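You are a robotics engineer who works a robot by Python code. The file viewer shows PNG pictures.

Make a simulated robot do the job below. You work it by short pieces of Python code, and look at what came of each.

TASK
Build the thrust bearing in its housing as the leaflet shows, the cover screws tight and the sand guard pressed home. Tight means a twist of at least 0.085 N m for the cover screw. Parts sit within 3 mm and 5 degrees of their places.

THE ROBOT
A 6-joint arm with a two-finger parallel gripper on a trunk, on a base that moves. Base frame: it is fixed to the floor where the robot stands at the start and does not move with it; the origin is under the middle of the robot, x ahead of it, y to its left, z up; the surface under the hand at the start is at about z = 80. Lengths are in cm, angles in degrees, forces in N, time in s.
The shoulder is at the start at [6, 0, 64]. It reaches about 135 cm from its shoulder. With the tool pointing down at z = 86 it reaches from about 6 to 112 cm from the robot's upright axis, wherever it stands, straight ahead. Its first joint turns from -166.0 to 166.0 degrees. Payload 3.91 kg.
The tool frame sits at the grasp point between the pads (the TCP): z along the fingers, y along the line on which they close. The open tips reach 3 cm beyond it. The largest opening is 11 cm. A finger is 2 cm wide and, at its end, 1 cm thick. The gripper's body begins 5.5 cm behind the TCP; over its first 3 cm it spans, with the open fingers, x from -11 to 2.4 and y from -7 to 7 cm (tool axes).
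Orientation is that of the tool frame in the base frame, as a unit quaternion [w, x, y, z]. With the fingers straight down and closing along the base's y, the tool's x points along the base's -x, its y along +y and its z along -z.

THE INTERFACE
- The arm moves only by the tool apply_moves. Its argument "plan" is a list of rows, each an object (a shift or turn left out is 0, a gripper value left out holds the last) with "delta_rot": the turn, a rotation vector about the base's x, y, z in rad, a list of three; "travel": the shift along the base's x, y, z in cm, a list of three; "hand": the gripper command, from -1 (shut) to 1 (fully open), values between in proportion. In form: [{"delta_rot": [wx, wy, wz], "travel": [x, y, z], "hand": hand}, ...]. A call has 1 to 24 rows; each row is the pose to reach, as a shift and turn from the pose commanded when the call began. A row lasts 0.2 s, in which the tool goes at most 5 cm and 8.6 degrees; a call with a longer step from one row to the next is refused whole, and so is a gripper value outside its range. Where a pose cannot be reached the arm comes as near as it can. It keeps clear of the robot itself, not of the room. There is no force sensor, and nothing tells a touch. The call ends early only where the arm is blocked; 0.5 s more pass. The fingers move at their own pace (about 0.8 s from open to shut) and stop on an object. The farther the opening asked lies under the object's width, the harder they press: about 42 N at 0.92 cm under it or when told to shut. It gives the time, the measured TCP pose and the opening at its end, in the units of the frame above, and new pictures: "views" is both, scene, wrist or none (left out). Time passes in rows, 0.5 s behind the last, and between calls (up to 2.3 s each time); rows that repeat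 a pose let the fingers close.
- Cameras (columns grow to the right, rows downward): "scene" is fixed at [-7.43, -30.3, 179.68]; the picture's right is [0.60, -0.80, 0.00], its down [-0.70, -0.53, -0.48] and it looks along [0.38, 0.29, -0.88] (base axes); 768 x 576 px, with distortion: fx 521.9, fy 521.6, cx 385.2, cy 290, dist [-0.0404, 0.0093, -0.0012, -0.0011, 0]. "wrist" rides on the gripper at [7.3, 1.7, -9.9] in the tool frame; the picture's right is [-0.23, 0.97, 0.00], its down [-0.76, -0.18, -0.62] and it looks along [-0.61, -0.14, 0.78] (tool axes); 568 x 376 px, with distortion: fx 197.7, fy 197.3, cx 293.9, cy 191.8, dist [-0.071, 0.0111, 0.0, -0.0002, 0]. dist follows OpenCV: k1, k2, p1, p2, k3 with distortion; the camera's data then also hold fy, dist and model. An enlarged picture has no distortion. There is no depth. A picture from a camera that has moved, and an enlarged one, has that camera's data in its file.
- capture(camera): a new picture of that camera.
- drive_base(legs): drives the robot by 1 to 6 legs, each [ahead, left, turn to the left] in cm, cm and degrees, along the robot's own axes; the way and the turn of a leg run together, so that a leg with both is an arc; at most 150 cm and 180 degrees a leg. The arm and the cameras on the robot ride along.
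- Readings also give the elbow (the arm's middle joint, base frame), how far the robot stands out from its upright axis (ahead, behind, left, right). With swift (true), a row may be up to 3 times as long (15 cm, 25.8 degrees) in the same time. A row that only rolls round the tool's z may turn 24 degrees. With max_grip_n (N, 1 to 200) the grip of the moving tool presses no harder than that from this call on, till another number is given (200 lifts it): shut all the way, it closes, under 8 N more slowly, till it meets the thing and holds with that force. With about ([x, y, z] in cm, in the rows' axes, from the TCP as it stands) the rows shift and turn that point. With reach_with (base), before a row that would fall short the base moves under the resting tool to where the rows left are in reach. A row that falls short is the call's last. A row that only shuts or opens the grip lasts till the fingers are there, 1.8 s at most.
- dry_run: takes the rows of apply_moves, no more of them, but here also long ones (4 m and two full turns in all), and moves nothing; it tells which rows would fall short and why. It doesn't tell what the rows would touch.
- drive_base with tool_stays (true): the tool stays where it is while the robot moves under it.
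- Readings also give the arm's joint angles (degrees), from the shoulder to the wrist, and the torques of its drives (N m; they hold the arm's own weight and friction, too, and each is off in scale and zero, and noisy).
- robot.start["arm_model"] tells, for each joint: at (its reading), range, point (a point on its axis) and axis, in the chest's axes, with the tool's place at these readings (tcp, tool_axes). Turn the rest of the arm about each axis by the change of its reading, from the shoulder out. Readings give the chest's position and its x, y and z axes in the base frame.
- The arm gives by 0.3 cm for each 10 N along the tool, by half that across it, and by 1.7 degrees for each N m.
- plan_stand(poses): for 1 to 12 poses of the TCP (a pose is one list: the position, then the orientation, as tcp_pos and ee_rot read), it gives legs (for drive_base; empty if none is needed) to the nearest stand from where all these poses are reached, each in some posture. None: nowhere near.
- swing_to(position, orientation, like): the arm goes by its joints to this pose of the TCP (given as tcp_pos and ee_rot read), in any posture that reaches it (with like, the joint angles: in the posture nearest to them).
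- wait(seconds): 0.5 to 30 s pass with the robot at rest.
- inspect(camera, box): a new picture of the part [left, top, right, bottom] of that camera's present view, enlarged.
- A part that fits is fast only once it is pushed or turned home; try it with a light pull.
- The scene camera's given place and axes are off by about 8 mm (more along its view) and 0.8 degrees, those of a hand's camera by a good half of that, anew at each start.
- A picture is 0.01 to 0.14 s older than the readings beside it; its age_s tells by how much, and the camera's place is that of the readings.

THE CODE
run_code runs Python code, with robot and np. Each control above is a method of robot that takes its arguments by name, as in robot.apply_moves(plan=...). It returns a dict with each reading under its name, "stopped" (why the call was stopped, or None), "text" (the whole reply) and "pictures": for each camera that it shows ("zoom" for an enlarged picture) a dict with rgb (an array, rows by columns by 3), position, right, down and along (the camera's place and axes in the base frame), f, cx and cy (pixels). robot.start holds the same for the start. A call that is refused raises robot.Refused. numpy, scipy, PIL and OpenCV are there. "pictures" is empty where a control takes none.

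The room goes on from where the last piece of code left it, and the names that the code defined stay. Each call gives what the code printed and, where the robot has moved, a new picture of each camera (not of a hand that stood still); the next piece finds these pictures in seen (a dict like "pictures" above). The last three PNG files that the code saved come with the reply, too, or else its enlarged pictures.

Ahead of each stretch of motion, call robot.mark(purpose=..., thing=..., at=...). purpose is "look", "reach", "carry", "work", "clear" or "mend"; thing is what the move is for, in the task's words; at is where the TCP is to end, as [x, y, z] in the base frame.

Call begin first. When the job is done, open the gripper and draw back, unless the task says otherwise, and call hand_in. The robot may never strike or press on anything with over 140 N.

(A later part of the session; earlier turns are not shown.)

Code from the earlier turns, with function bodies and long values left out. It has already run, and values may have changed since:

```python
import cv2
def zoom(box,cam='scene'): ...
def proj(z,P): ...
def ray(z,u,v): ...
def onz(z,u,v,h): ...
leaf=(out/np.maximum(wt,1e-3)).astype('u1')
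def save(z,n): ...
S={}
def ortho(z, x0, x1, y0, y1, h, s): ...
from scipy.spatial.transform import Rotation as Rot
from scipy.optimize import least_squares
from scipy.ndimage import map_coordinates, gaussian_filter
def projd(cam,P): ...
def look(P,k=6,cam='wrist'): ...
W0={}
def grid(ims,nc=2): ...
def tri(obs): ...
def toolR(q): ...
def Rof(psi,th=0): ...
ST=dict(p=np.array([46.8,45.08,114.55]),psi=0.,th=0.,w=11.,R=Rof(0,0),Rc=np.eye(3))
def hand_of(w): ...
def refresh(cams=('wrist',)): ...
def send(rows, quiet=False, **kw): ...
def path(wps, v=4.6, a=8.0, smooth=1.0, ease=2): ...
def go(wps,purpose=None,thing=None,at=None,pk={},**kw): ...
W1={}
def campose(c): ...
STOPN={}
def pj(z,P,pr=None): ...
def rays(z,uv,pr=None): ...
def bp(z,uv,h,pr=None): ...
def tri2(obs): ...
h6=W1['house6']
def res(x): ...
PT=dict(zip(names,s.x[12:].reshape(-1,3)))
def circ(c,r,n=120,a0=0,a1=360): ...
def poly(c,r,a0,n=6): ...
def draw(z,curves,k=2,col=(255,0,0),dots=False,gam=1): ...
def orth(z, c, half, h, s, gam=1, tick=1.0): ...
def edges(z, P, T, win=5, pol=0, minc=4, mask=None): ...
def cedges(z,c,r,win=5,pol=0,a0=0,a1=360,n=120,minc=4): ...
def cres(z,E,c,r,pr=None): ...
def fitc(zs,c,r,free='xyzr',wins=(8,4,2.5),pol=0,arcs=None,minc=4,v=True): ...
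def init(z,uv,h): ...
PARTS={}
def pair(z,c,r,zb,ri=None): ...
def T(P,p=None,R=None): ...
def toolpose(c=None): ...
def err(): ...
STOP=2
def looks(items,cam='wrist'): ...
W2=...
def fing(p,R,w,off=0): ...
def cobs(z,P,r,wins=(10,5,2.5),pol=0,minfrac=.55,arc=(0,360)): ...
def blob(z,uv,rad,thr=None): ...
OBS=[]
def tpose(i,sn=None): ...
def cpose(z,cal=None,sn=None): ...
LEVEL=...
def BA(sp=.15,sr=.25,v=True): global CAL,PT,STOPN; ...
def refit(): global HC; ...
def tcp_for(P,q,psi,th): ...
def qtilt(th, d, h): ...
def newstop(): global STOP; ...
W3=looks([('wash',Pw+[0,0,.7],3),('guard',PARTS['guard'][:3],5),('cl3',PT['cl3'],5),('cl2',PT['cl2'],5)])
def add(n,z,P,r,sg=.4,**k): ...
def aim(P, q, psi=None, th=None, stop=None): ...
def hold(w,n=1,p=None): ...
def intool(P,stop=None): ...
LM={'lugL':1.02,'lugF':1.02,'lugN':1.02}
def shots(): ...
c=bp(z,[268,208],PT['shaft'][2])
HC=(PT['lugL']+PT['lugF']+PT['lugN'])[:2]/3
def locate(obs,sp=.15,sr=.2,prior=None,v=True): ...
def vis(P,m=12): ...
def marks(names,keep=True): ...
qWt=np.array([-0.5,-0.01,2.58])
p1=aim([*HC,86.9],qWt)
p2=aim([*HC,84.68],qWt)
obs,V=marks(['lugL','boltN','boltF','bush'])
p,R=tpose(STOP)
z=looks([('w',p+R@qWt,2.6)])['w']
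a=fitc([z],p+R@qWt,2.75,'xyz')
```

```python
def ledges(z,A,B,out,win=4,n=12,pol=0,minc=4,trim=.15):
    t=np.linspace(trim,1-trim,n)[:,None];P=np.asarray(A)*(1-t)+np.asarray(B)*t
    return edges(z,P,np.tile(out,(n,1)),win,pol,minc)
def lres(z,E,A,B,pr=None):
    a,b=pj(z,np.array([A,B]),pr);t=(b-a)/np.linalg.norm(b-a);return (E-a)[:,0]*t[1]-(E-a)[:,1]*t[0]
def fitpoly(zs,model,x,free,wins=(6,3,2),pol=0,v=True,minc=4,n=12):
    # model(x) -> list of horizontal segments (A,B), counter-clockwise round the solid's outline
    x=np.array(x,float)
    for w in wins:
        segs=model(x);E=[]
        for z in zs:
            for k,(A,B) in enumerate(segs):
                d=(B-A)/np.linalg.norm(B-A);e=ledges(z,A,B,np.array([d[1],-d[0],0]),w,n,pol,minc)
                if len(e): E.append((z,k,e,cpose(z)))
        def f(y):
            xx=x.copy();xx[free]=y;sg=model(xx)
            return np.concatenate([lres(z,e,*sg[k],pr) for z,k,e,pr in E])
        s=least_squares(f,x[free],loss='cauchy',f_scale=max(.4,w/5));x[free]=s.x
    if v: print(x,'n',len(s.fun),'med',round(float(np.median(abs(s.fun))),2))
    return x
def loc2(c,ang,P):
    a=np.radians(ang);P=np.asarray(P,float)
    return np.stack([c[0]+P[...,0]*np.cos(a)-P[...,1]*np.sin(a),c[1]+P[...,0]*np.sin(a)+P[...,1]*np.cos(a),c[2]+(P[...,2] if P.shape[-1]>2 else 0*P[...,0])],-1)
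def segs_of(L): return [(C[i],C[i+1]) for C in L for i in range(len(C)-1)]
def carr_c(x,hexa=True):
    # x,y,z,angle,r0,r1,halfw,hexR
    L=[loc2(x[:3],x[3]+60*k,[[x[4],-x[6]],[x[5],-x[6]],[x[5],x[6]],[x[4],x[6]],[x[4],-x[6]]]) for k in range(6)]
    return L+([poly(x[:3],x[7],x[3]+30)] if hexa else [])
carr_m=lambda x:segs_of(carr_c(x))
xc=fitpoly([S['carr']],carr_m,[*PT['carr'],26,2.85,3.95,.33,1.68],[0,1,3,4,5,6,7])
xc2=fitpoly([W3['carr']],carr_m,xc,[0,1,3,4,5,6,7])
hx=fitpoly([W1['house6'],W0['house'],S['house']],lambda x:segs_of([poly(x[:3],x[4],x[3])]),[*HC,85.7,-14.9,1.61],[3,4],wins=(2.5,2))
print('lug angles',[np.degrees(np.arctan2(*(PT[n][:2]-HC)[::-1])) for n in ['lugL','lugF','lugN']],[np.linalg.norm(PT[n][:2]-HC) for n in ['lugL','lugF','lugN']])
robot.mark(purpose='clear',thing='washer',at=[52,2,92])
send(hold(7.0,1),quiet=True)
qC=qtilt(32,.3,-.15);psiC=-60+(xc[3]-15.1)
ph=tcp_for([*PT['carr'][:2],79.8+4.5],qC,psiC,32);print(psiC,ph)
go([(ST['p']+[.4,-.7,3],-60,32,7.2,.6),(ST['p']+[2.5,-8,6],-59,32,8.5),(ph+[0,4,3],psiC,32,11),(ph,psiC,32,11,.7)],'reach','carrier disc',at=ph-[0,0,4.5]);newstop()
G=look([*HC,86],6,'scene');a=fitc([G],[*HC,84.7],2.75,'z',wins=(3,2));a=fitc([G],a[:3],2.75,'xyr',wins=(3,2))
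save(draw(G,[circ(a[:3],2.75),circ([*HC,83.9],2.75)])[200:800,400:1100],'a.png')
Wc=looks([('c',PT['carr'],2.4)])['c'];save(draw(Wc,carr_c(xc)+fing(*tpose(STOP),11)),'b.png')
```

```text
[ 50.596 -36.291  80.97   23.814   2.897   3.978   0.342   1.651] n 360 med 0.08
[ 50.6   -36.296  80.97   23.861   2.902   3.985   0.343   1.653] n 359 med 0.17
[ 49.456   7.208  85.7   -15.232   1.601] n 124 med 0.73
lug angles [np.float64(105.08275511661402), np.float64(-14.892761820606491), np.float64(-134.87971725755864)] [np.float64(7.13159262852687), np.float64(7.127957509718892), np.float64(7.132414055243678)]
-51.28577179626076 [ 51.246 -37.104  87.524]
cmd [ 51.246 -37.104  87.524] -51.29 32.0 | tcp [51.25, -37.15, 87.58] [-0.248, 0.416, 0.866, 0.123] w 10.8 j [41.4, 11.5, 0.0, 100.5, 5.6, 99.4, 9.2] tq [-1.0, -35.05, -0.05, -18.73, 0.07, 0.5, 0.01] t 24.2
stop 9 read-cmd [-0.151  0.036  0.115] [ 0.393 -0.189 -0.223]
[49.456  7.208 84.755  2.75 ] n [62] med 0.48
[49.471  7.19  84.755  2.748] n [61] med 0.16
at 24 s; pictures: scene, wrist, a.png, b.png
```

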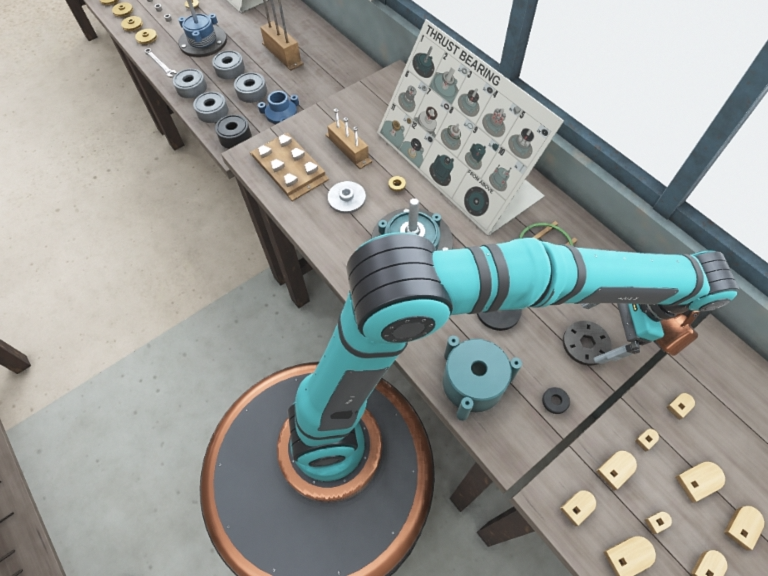

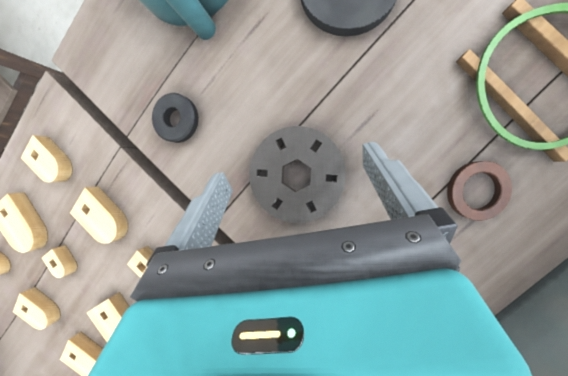

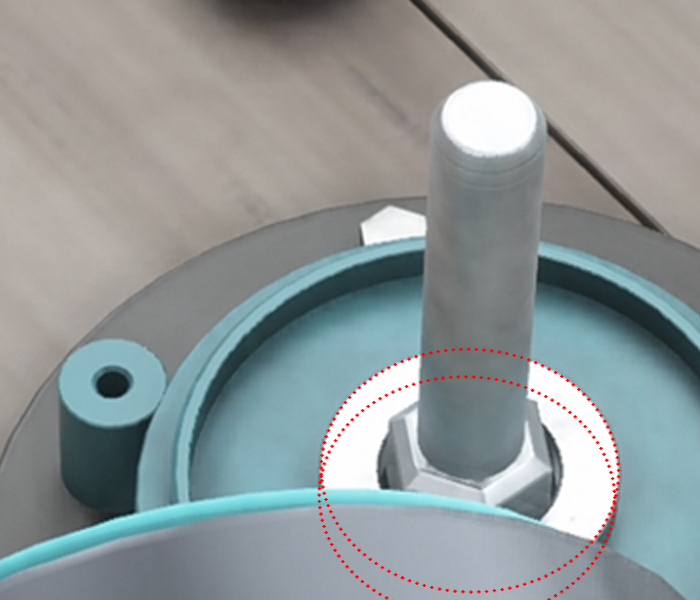

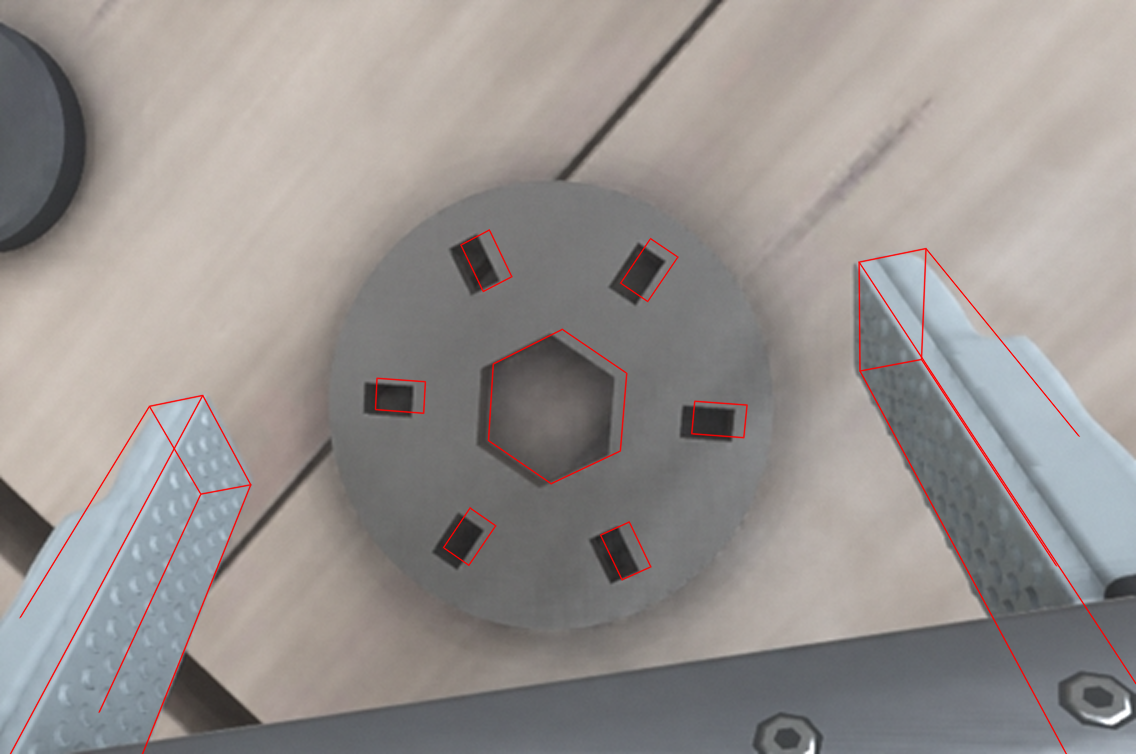

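```python
xc3=fitpoly([Wc],carr_m,xc,[0,1,3,4,5,6,7],wins=(9,5,2.5,2))
OBS[:]=[o for o in OBS if o[0]!='carr']
for z,x in [(S['carr'],xc),(W3['carr'],xc2),(Wc,xc3)]:
    for k in range(0,6,2):
        P=loc2(x[:3],x[3]+60*k,[3.44,0]);OBS.append((f'cp{k}',z,pj(z,P),.3));PT.setdefault(f'cp{k}',P)
LEVEL+=[('cp0','cp2'),('cp0','cp4')]
refit()
V9=looks([('guard',PARTS['guard'][:3],6),('brown',PARTS['brown'][:3],6),('oring',PARTS['oring'][:3],2.5)])
save(grid([draw(V9['guard'],[circ(PARTS['guard'][:3],1.1),circ(PARTS['guard'][:3],2.4)],1,gam=.6),draw(V9['brown'],[circ(PARTS['brown'][:3],1.87),circ(PARTS['brown'][:3],2.85)],1,gam=.7),draw(V9['oring'],[circ(PARTS['oring'][:3],6.15)],1)]),'a.png')
add('oring',S['oring'],PARTS['oring'][:3],5.57,wins=(3,2),sg=.7)
add('oring',W2['oring'],PARTS['oring'][:3],5.57,wins=(4,2),sg=.7)
BA()
for n in ['shaft','lugL','cl1','k5','wash','cp0','cp2','cp4','oring','rivS']: print(n,PT[n])
```

```text
[ 50.41  -36.492  80.97   23.876   2.908   3.992   0.341   1.656] n 360 med 0.1
wash [ 25.265 -34.826  80.7     2.755] n [120] med 0.12
guard [ 35.801 -36.993  81.2     1.102] n [111] med 0.14
carr [ 50.457 -36.277  81.2     4.767] n [109] med 0.1
disc [ 46.269 -17.694  81.2     1.043] n [109] med 0.16
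brown [ 66.957 -29.109  80.8     1.87 ] n [102] med 0.24
oring [ 66.383 -17.938  81.27    6.145] n [120] med 0.14
HC [49.456  7.208]
oring scene r 5.571 d [-0.004  0.039]
oring wrist r 5.562 d [ 0.175 -0.478]
{'scene': array([-0.634,  0.234,  0.337,  0.541, -0.594,  0.335]), 'wrist': array([ 0.645,  0.243, -0.272,  0.434,  0.013, -0.147])} 27.953463978084827
  fing wrist 0 -1 1 [ 0.047 -1.912]
  fing wrist 0 -1 -1 [1.784 3.129]
  fing wrist 0 1 1 [-1.534 -0.583]
  fing wrist 0 1 -1 [-1.813 -4.285]
  fing wrist 2 -1 1 [-0.568 -1.37 ]
  fing wrist 2 -1 -1 [0.881 1.442]
  fing wrist 2 1 1 [-3.048  0.57 ]
  fing wrist 2 1 -1 [-0.408 -0.238]
  fing scene 2 1 -1 [ 0.068 -0.847]
  fing scene 2 -1 1 [ 0.234 -5.856]
  fing scene 1 1 1 [-0.406 -0.353]
  fing scene 3 1 1 [ 0.633 -1.477]
  fing scene 3 1 -1 [ 1.51  -1.672]
0 true-cmd [ 0.133 -0.045 -0.018  0.11   0.006  0.11 ] read-cmd [ 0.  0. -0.] [0. 0. 0.]
1 true-cmd [ 0.087  0.208  0.06  -0.148 -0.054  0.091] read-cmd [-0.006  0.195  0.045] [-0.011  0.073 -0.069]
2 true-cmd [-0.084 -0.047  0.01   0.334 -0.069 -0.077] read-cmd [-0.358 -0.151  0.085] [ 0.253 -0.023 -0.144]
3 true-cmd [ 0.037 -0.038 -0.077 -0.083  0.085 -0.047] read-cmd [-0.186 -0.036  0.03 ] [ 0.013  0.067 -0.126]
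6 true-cmd [-0.142  0.016  0.008  0.035  0.065 -0.001] read-cmd [-0.414  0.189  0.112] [ 0.014  0.179 -0.079]
7 true-cmd [-0.107 -0.106 -0.077 -0.047  0.025 -0.042] read-cmd [-0.379  0.002 -0.048] [ 0.076  0.189 -0.126]
8 true-cmd [-0.051 -0.083  0.126 -0.059  0.164 -0.016] read-cmd [-0.179 -0.057  0.25 ] [ 0.075  0.279 -0.112]
9 true-cmd [ 0.152  0.139 -0.008  0.04  -0.044 -0.034] read-cmd [-0.151  0.036  0.115] [ 0.393 -0.189 -0.223]
shaft [49.508  7.228 94.819]
lugL [47.65  14.126 83.844]
cl1 [ 31.437 -15.161  87.722]
k5 [36.986 -5.836 80.416]
wash [ 25.204 -34.849  80.655]
cp0 [ 53.718 -34.964  80.939]
cp2 [ 47.787 -34.317  80.939]
cp4 [ 50.192 -39.775  80.939]
oring [ 66.491 -17.976  81.119]
rivS [61.988 30.908 80.651]
at 24 s; pictures: a.png
```

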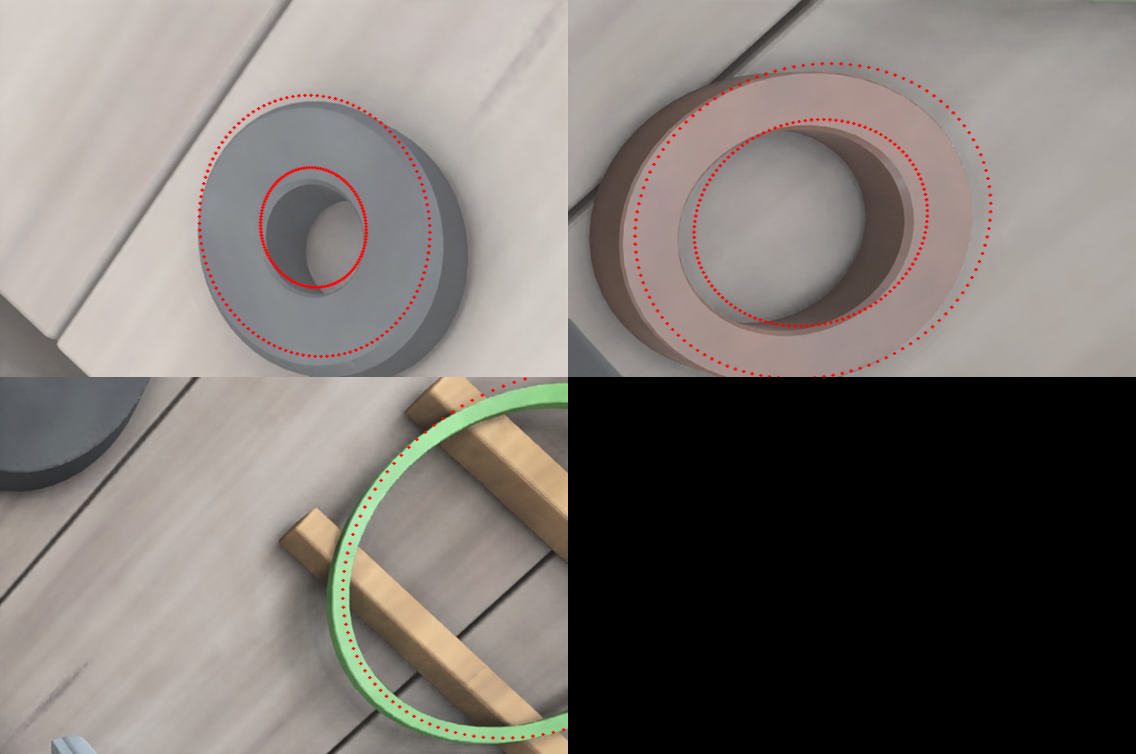

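```python
refit()
add('brown',S['oring'],PARTS['brown'][:3],1.87,wins=(3,2),sg=.6)
z=V9['brown'];add('brown',z,bp(z,[795-568,229],80.8),1.87,wins=(4,2),sg=.7,minfrac=.4)
add('guard',S['wash'],PARTS['guard'][:3],1.10,wins=(3,2),sg=.6)
z=V9['guard'];add('guard',z,bp(z,[315,238],81.1),1.10,wins=(4,2),sg=.9,minfrac=.4)
BA(v=False);print(STOPN[9],PT['brown'],PT['guard'],PT['cp0'])
cc=(PT['cp0']+PT['cp2']+PT['cp4'])/3;print(cc)
fitc([W3['carr']],[*cc[:2],79.8],4.77,'z',wins=(5,2),arcs=[(120,230)])
fitc([V9['guard']],[*PT['guard'][:2],79.9],2.57,'z',wins=(8,3,2),arcs=[(-40,40)])
fitc([V9['brown']],[*PT['brown'][:2],79.9],2.87,'z',wins=(8,3,2),arcs=[(160,240)])
```

```text
wash [ 25.19  -34.85   80.7     2.758] n [120] med 0.13
guard [ 35.735 -37.033  81.2     1.104] n [109] med 0.14
carr [ 50.408 -36.334  81.2     4.772] n [110] med 0.11
disc [ 46.241 -17.724  81.2     1.045] n [109] med 0.16
brown [ 66.937 -29.18   80.8     1.872] n [102] med 0.24
oring [ 66.376 -17.995  81.27    6.152] n [120] med 0.16
HC [49.5    7.225]
brown scene r 1.871 d [0.166 0.131]
brown wrist r 1.91 d [-1.626  2.45 ]
guard scene r 1.105 d [-0.038  0.051]
guard wrist r 1.04 d [0.037 1.477]
[ 0.154  0.143 -0.018 -0.002  0.048 -0.012] [ 67.084 -29.189  80.608] [ 35.849 -37.051  80.932] [ 53.709 -34.965  80.947]
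[ 50.558 -36.352  80.947]
[ 50.558 -36.352  79.728   4.77 ] n [114] med 0.16
[ 35.849 -37.051  79.998   2.57 ] n [120] med 0.17
[ 67.084 -29.189  79.749   2.87 ] n [110] med 0.16
at 24 s; pictures: none, as the robot has not moved
```

```python
ZT=79.75
qC=qtilt(32,.3,-.2)
pg=aim([*cc[:2],ZT],qC)
robot.mark(purpose='reach',thing='carrier disc',at=[round(float(a),1) for a in pg])
rows=path([(pg+[0,0,2.5],psiC,32,11,.4),(pg,psiC,32,11,.3)],smooth=.5)
send(rows+hold(11,1,pg)+hold(0,1,pg),max_grip_n=200);prev=STOP;newstop();STOPN[STOP]=STOPN[prev].copy()
z=looks([('c',cc,2.4)])['c'];x=np.r_[cc,23.85,2.9,3.985,.342,1.653]
x=fitpoly([z],carr_m,x,[0,1,2,3],wins=(8,4,2));qCt=intool(x[:3]);dC=x[3]-ST['psi'];print(qCt,dC)
save(draw(z,carr_c(x)+fing(*tpose(STOP),ST['r']['width'])),'a.png')
```

```text
cmd [ 51.058 -37.308  83.042] -51.29 32.0 | tcp [50.9, -37.45, 83.12] [-0.248, 0.417, 0.866, 0.12] w 9.53 j [41.6, 13.0, 0.0, 103.5, 5.3, 94.9, 8.7] tq [-1.16, -34.32, 0.42, -17.37, 0.01, -0.22, -0.01] t 26.5
stop 10 read-cmd [-0.156 -0.028 -0.015] [ 0.215  0.013 -0.253]
[ 50.517 -36.344  80.98   23.823   2.9     3.985   0.342   1.653] n 360 med 0.08
[-0.173 -0.028  2.303] 75.10926919784796
at 27 s; pictures: scene, wrist, a.png
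```

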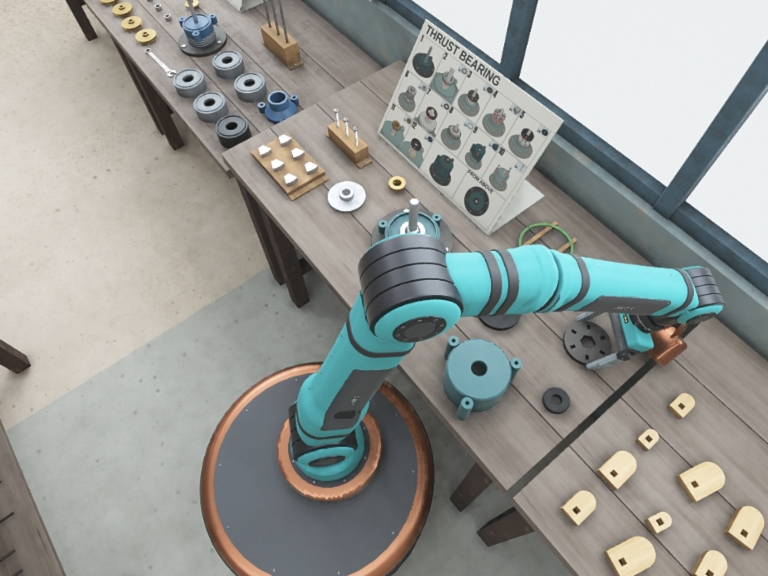

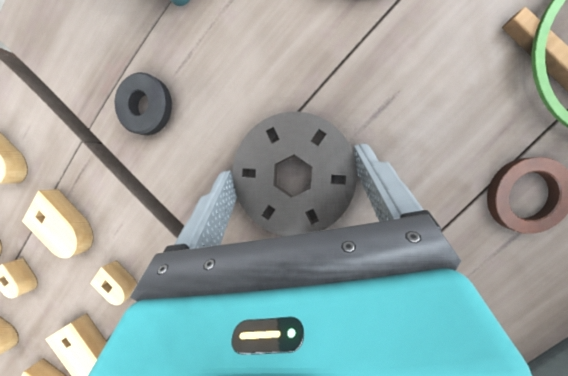

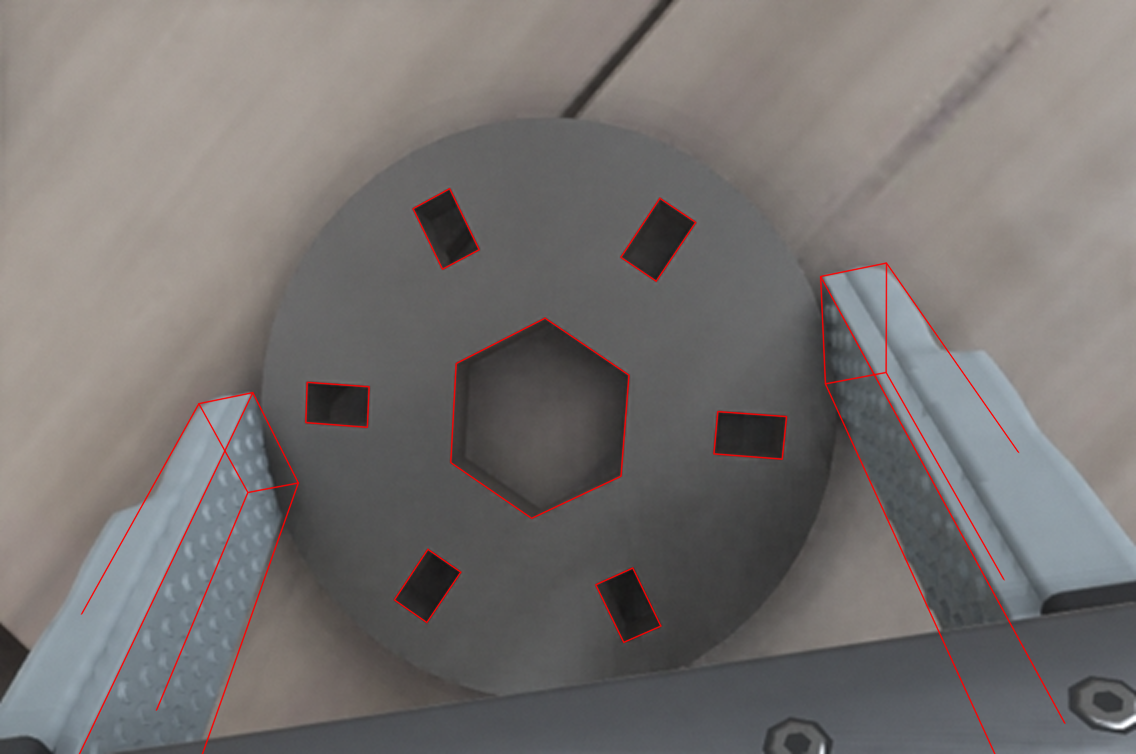

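```python
psi=15.1-dC
ph=aim([*HC,97.2],qCt,psi,32,stop=6)
go([(ST['p']+[0,0,4],psiC,32,0,.6),([50.8,-28,95],-54,32,0),(ph+[0,-5,.8],psi,32,0),(ph,psi,32,0,.6)],'carry','carrier disc',at=ph-[0,0,11.3]);newstop();STOPN[STOP]=STOPN[6].copy()
def tilted(L,c,rv): 
    R=Rot.from_rotvec(np.radians([rv[0],rv[1],0])).as_matrix();return [(C-c)@R.T+c for C in L]
carr_c6=lambda x:tilted(carr_c(x),x[:3],x[8:10])
def carr_inhand(k=2.4,hexa=True):
    p,R=tpose(STOP);z=looks([('c',p+R@qCt,k)])['c']
    x=fitpoly([z],lambda x:segs_of(carr_c6(x)),np.r_[p+R@qCt,ST['psi']+dC,2.9,3.985,.342,1.653,0,0],[0,1,2,3,8,9],wins=(6,3,2));return z,x
LM.update(run=1.68)
obs,V=marks(['bush','run'])
z,x=carr_inhand();print(intool(x[:3]))
V['shaft']=looks([('s',PT['shaft'],6)])['s'];V['rivS']=looks([('s',PT['rivS'],6)])['s']
save(draw(z,carr_c6(x)+[circ(PT['shaft'],.81,40)]),'a.png')
save(grid([draw(V[n],[PT[n]],1) for n in V],2),'b.png')
```

```text
cmd [50.204  6.293 99.233] -60.01 32.0 | tcp [50.17, 6.21, 99.32] [-0.236, 0.482, 0.833, 0.136] w 9.53 j [3.5, -9.5, 0.0, 111.2, 26.1, 96.3, 55.2] tq [-0.07, -16.56, 0.33, -22.66, 0.73, 0.58, -0.11] t 30.5
stop 11 read-cmd [-0.118  0.086 -0.045] [-0.22  -0.05  -0.112]
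marks []
[49.504  7.226 97.191 15.15   2.9    3.985  0.342  1.653 -0.337  0.282] n 269 med 0.16
[-0.178 -0.024  2.31 ]
at 31 s; pictures: scene, wrist, a.png, b.png
```

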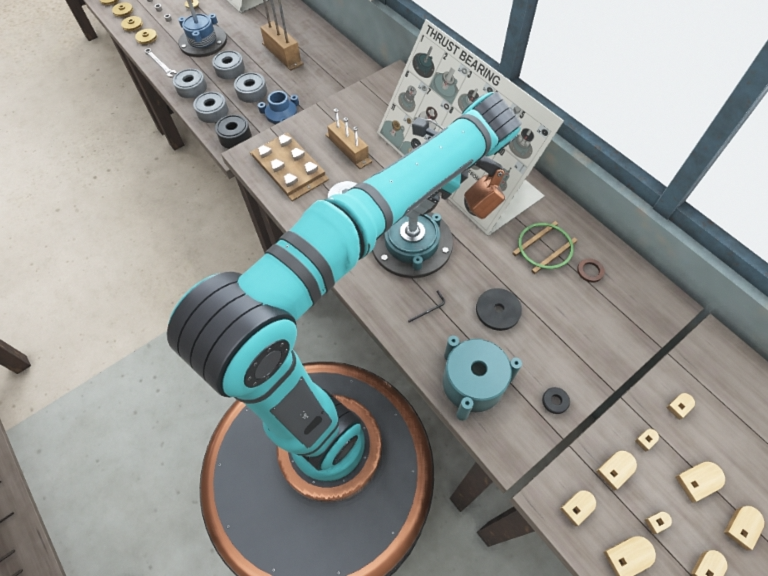

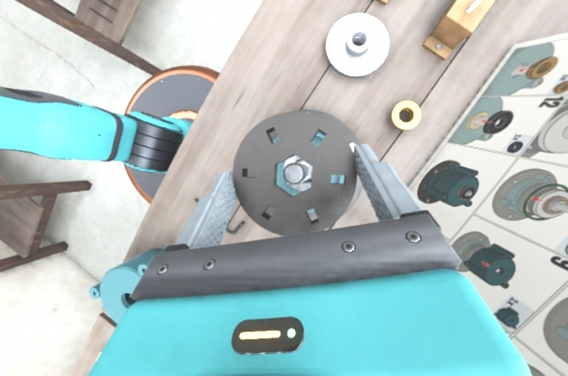

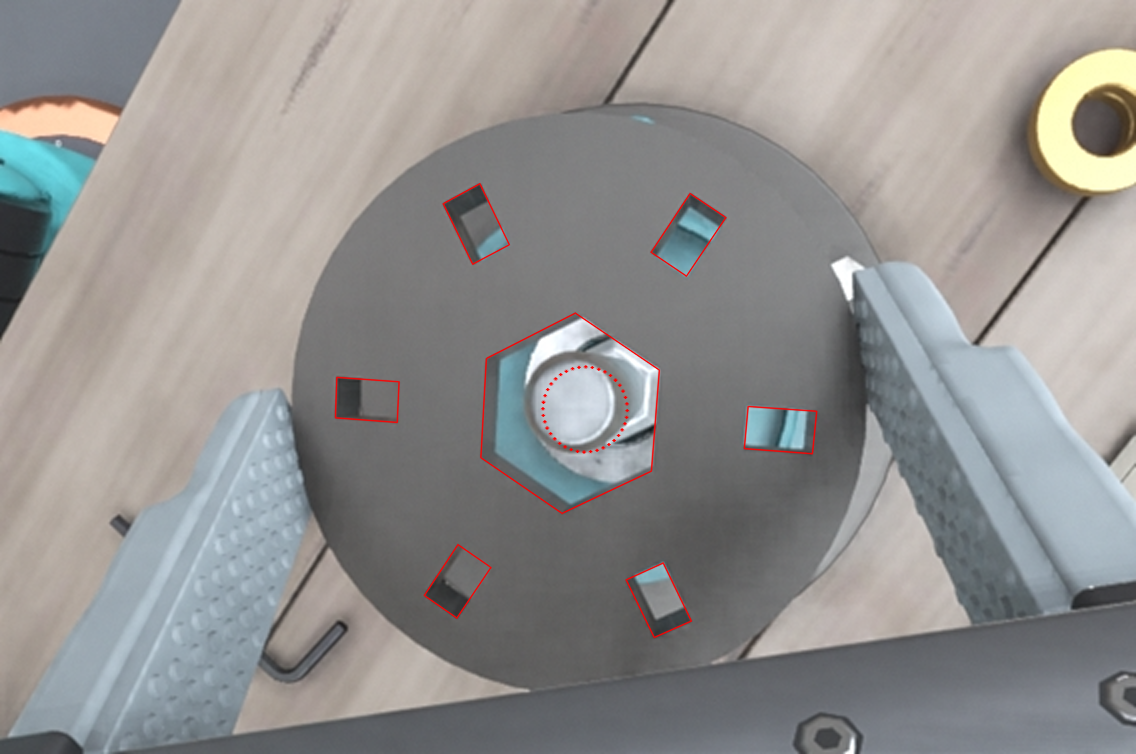

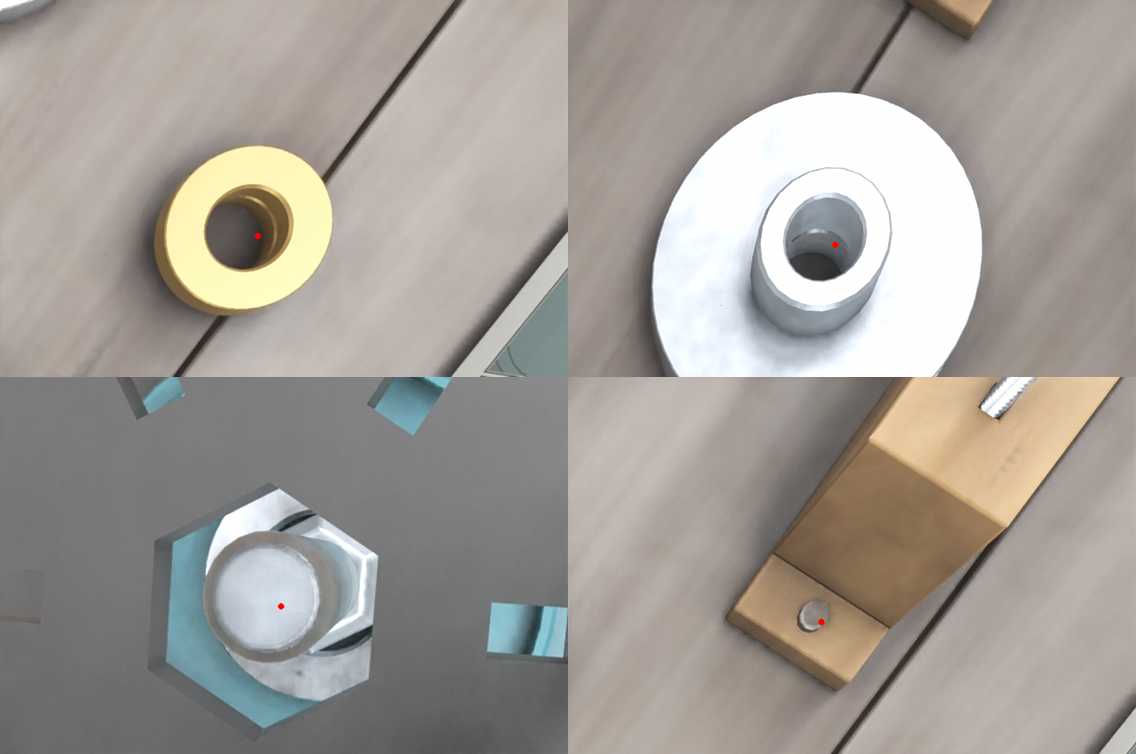

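```python
def gm(z):
    if '_g' not in z: z['_g']=np.stack([gaussian_filter(z['rgb'][...,i].astype('f4'),0.7) for i in range(3)])
    if '_m' not in z:
        g=gaussian_filter(z['_g'],(0,.8,.8));gy,gx=np.gradient(g,axis=(1,2));z['_m']=(gx,gy)
    return z['_m']
def cfind(z,C,rad=.5,step=.025,cap=12):
    # best xy shift of the 3D curve points C (list of polylines)
    gx,gy=gm(z);U=[];N=[]
    for c in C:
        uv=pj(z,c);t=uv[1:]-uv[:-1];U.append((uv[1:]+uv[:-1])/2);N.append(np.c_[t[:,1],-t[:,0]]/np.linalg.norm(t,axis=1,keepdims=True))
    U=np.concatenate(U);N=np.concatenate(N);c0=np.concatenate(C).mean(0)
    J=np.stack([pj(z,c0+[1e-2,0,0])-pj(z,c0),pj(z,c0+[0,1e-2,0])-pj(z,c0)],1)*100
    g=np.arange(-rad,rad+1e-6,step);D=np.stack(np.meshgrid(g,g),-1).reshape(-1,2)
    q=U[None]+(D@J.T)[:,None]
    sc=0
    for i in range(3):
        a=map_coordinates(gx[i],[q[...,1],q[...,0]],order=1)*N[:,0]+map_coordinates(gy[i],[q[...,1],q[...,0]],order=1)*N[:,1];sc=sc+a*a
    sc=np.minimum(np.sqrt(sc/3),cap).mean(1);k=sc.argmax();return np.r_[D[k],0],sc[k]
def dens(C,n=6):
    return np.concatenate([np.linspace(C[i],C[i+1],n,endpoint=False) for i in range(len(C)-1)]+[C[-1:]])
BOLTA=-14.9
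def marks(names,rad=.5,store=True):
    obs=[];V={};got=[]
    for n in names:
        if not vis(PT[n],6): continue
        z=looks([(n,PT[n],6)])[n];V[n]=z
        if n.startswith('bolt'):
            d,sc=cfind(z,[dens(poly(PT[n],.68,BOLTA))],rad)
            if sc<8: continue
            try: x=fitpoly([z],lambda x:segs_of([poly(x[:3],x[4],x[3])]),np.r_[PT[n]+d,BOLTA,.68],[0,1,3,4],wins=(4,2.5),pol=-1,v=False)
            except Exception: continue
            if abs(x[4]-.68)>.05: continue
            o=(pj(z,x[:3]),);sg=.5
        else:
            d,sc=cfind(z,[circ(PT[n],LM[n],61,0,359.9)],rad)
            o=cobs(z,PT[n]+d,LM[n],wins=(4,2.5),minfrac=.6);sg=.4 if n!='shaft' else 1.
            if not o: continue
        obs.append((PT[n],z,o[0],sg));got.append((n,np.round(d[:2],2).tolist()))
        if store: OBS.append((n,z,o[0],sg))
    print('marks',got)
    return obs,V
print(fitpoly([h6],lambda x:segs_of([poly(x[:3],x[4],x[3])]),np.r_[PT['boltF'],-14.9,.68],[0,1,3,4],wins=(6,3,2),pol=-1))
LM.update(shaft=.81,rivS=.43,run=1.66,bush=2.06)
obs,V=marks(['bush','run','shaft','rivS']);locate(obs,prior=STOPN[6])
```

```text
[ 55.133  12.868  81.56  -14.784   0.749] n 72 med 0.08
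[ 55.133  12.868  81.56  -14.784   0.749]
marks [('bush', [-0.32, 0.1]), ('run', [-0.32, 0.1]), ('shaft', [-0.25, 0.05]), ('rivS', [-0.27, 0.05])]
located [ 0.09  -0.042  0.011 -0.059 -0.07  -0.107] res px [0.5 1.  0.7 2. ]
at 31 s; pictures: 135_zoom.png, 136_zoom.png, 137_zoom.png
```

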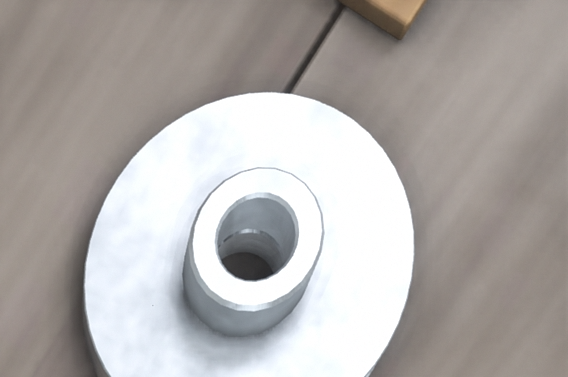

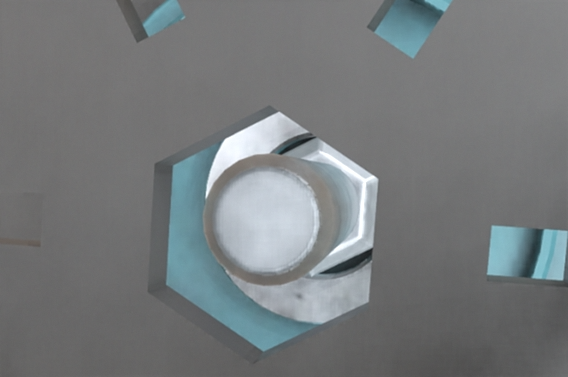

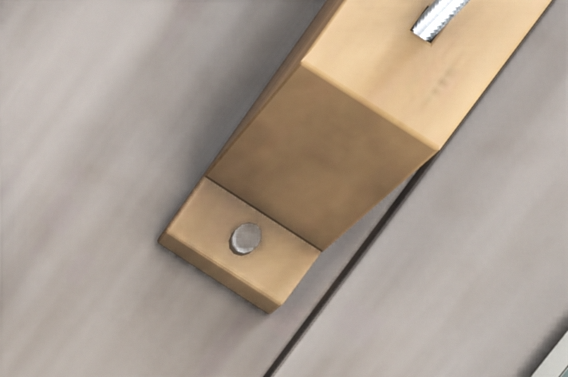

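```python
import inspect as _i
def marks(names,rad=.5,store=True):
    obs=[];V={};got=[]
    for n in names:
        if not vis(PT[n],6): continue
        z=looks([(n,PT[n],6)])[n];V[n]=z
        if n.startswith('bolt'):
            d,sc=cfind(z,[dens(poly(PT[n],.745,BOLTA))],rad)
            if sc<9.5: continue
            try: x=fitpoly([z],lambda x:segs_of([poly(x[:3],x[4],x[3])]),np.r_[PT[n]+d,BOLTA,.745],[0,1,3,4],wins=(4,2.5),pol=-1,v=False)
            except Exception: continue
            if abs(x[4]-.745)>.04: continue
            o=(pj(z,x[:3]),);sg=.5
        else:
            d,sc=cfind(z,[circ(PT[n],LM[n],61,0,359.9)],rad)
            o=cobs(z,PT[n]+d,LM[n],wins=(4,2.5),minfrac=.6);sg=.4 if n not in('shaft','rivS','rivP') else 1.2
            if not o: continue
        obs.append((PT[n],z,o[0],sg));got.append((n,np.round(d[:2],2).tolist()))
        if store: OBS.append((n,z,o[0],sg))
    print('marks',got)
    return obs,V
def step(inherit=True):
    prev=STOP;newstop();STOPN[STOP]=STOPN.get(prev,np.zeros(6)).copy()*inherit;return STOPN[STOP].copy()
qCt=np.array([-0.178,-0.024,2.31])
p1=aim([*HC,96.6],qCt);p2=aim([*HC,87.65],qCt)
go([(p1,psi,32,0,.3),(p2,psi,32,0,.5)],'carry','carrier disc',at=p2-[0,0,1.7],pk=dict(smooth=.4));pr=step()
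HM=['lugL','lugF','lugN','boltN','boltR','boltF','bush','run','shaft']
obs,V=marks(HM);locate(obs,prior=pr)
z,x=carr_inhand();print(intool(x[:3]),x[:2]-HC)
save(draw(z,carr_c6(x)+[circ(PT['shaft'],.81,40),poly([*HC,85.7],1.6,-14.9)]),'a.png')
```

```text
cmd [49.962  6.351 89.694] -60.01 32.0 | tcp [49.78, 6.23, 89.76] [-0.237, 0.481, 0.833, 0.136] w 9.53 j [3.6, -7.7, 0.0, 119.9, 25.9, 87.0, 50.6] tq [-0.96, -18.65, 0.1, -21.86, 0.76, 0.64, -0.04] t 32.4
stop 12 read-cmd [-0.21  -0.186  0.048] [-0.286  0.014 -0.131]
marks [('lugL', [0.08, 0.15]), ('lugF', [0.03, 0.13]), ('boltN', [0.05, 0.13]), ('boltF', [0.08, 0.1]), ('bush', [0.13, 0.15])]
located [ 0.029 -0.137  0.015 -0.377 -0.106  0.035] res px [0.4 0.3 0.4 0.8 0.2]
[49.439  7.116 87.653 15.17   2.9    3.985  0.342  1.653 -0.53   0.024] n 274 med 0.12
[-0.179 -0.024  2.304] [-0.06 -0.11]
at 32 s; pictures: scene, wrist, a.png
```

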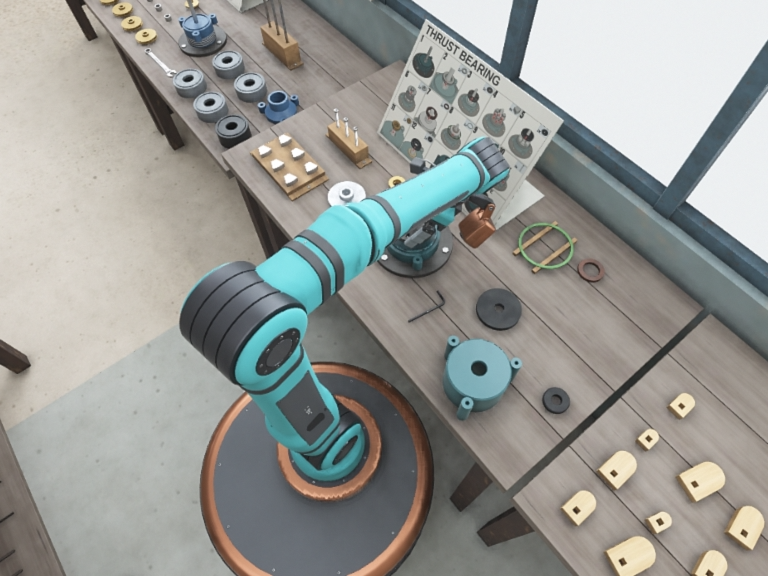

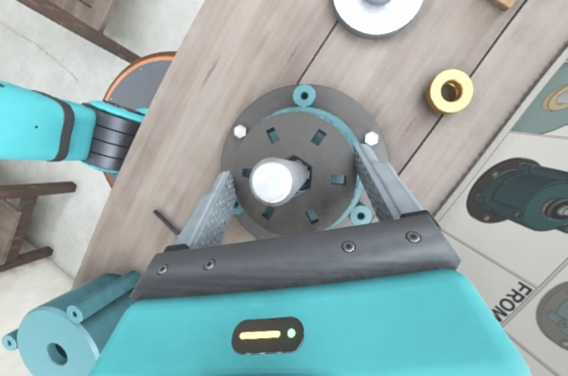

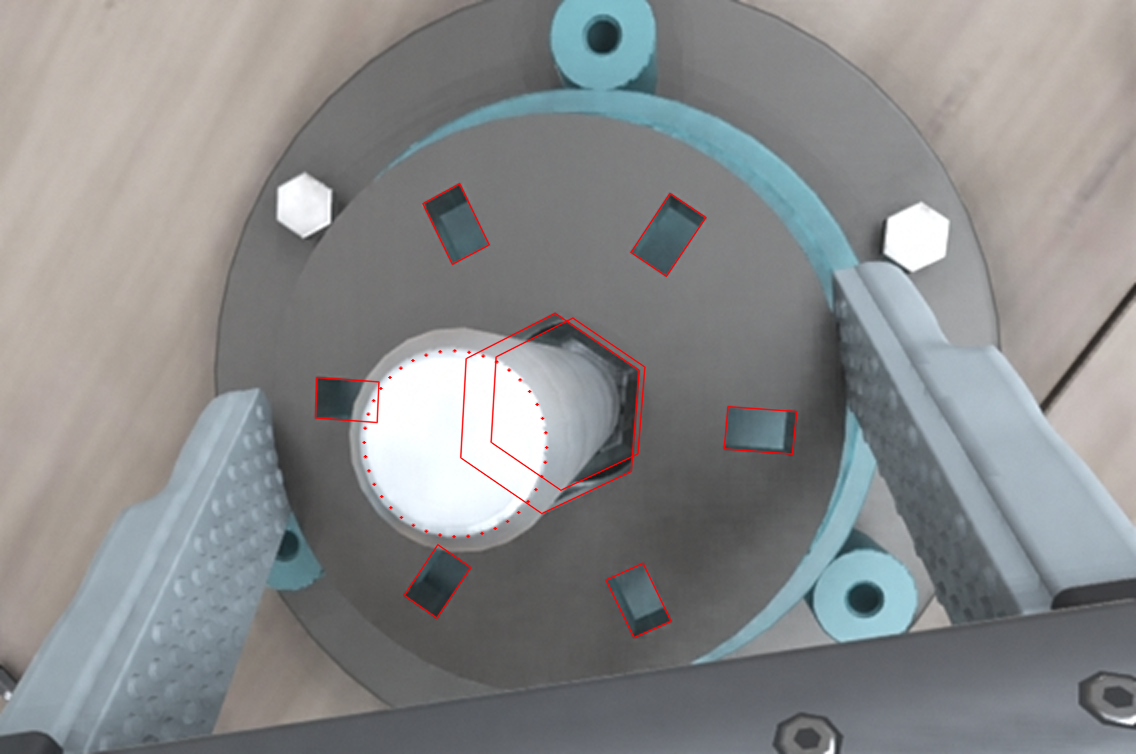

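```python
p1=aim([*HC,87.4],qCt);p2=aim([*HC,85.93],qCt)
go([(p1,psi,32,0,.1),(p2,psi,32,0,.15)],'carry','carrier disc',pk=dict(smooth=.3,ease=1));pr=step()
obs,V=marks(HM);locate(obs,prior=pr)
z,x=carr_inhand();print(intool(x[:3]),x[:2]-HC)
save(draw(z,carr_c6(x)+[circ(PT['shaft'],.81,40)]),'a.png')
```

```text
cmd [50.025  6.458 87.975] -60.01 32.0 | tcp [49.93, 6.26, 88.05] [-0.239, 0.481, 0.832, 0.138] w 9.53 j [3.7, -7.0, 0.0, 121.1, 26.3, 85.4, 49.6] tq [-0.05, -17.16, 0.09, -21.76, 0.86, 0.1, -0.1] t 33.6
stop 13 read-cmd [-0.232 -0.169  0.133] [ 0.201  0.012 -0.124]
marks [('lugL', [0.0, -0.07]), ('boltN', [-0.02, -0.05]), ('boltF', [-0.07, -0.07]), ('bush', [-0.15, -0.15])]
located [ 0.041 -0.129  0.113 -0.187 -0.265  0.041] res px [0.4 0.3 0.5 0. ]
[49.524  7.226 86.038 15.22   2.9    3.985  0.342  1.653  0.903  0.514] n 261 med 0.12
[-0.186 -0.025  2.295] [0.025 0.001]
at 34 s; pictures: scene, wrist, a.png
```

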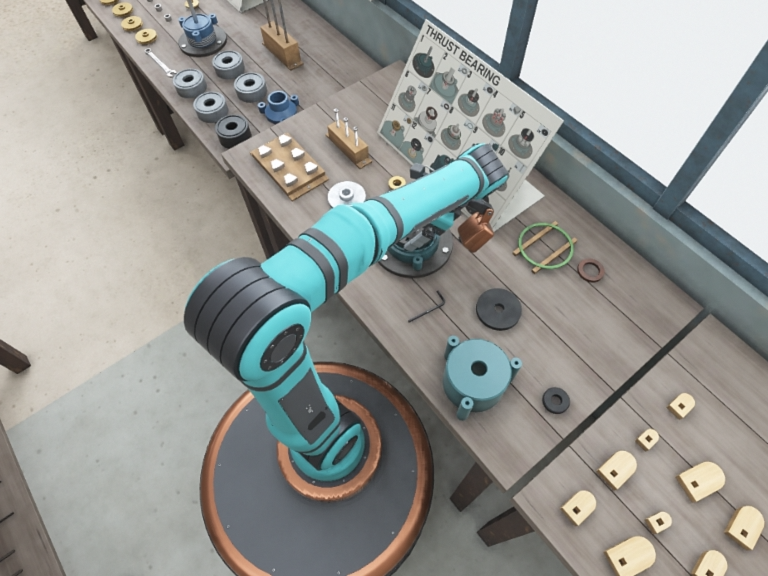

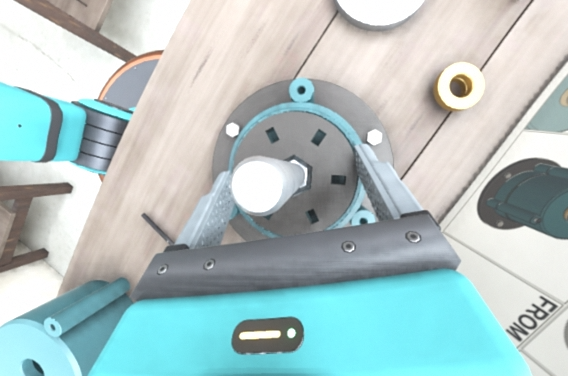

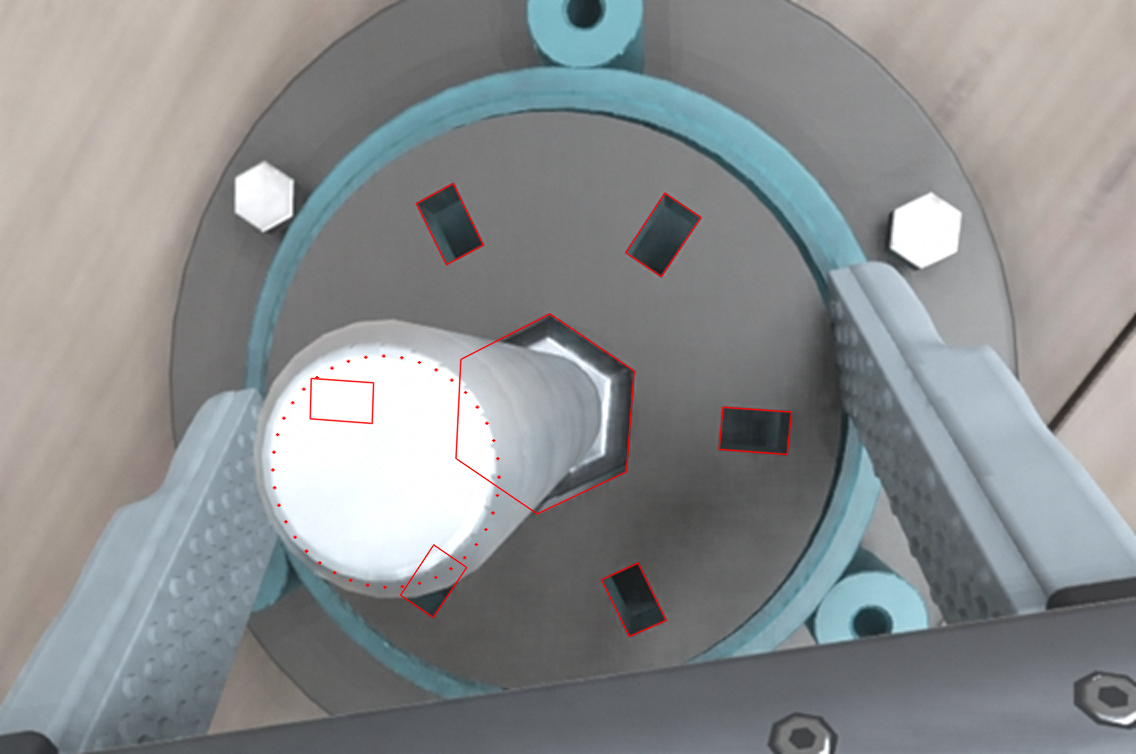

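```python
BA(v=False);HC=(PT['lugL']+PT['lugF']+PT['lugN'])[:2]/3;print(HC,PT['padc'],PT['rivP'],PT['lugL'],PT['shaft'])
zp=PT['padc'][2]
o1=orth(W0['pads'],[50,44],10,zp,45,gam=2);o2=orth(S['pads2'],[50,44],10,zp,45,gam=2)
for o in (o1,o2):
    for k in range(0,21,2):
        cv2.line(o,(k*45,0),(k*45,8),(255,0,0),1);cv2.putText(o,str(40+k),(k*45,22),0,.45,(255,0,0))
        cv2.line(o,(0,k*45),(8,k*45),(255,0,0),1);cv2.putText(o,str(54-k),(10,k*45+5),0,.45,(255,0,0))
save(grid([o1,o2]),'a.png')
save(cv2.resize(leaf[170:650,1245:1650],None,fx=2.3,fy=2,interpolation=cv2.INTER_CUBIC),'b.png')
```

```text
[49.481  7.264] [52.654 37.98  82.884] [47.595 36.875 80.617] [47.63  14.166 83.829] [49.492  7.266 94.804]
at 34 s; pictures: a.png, b.png
```

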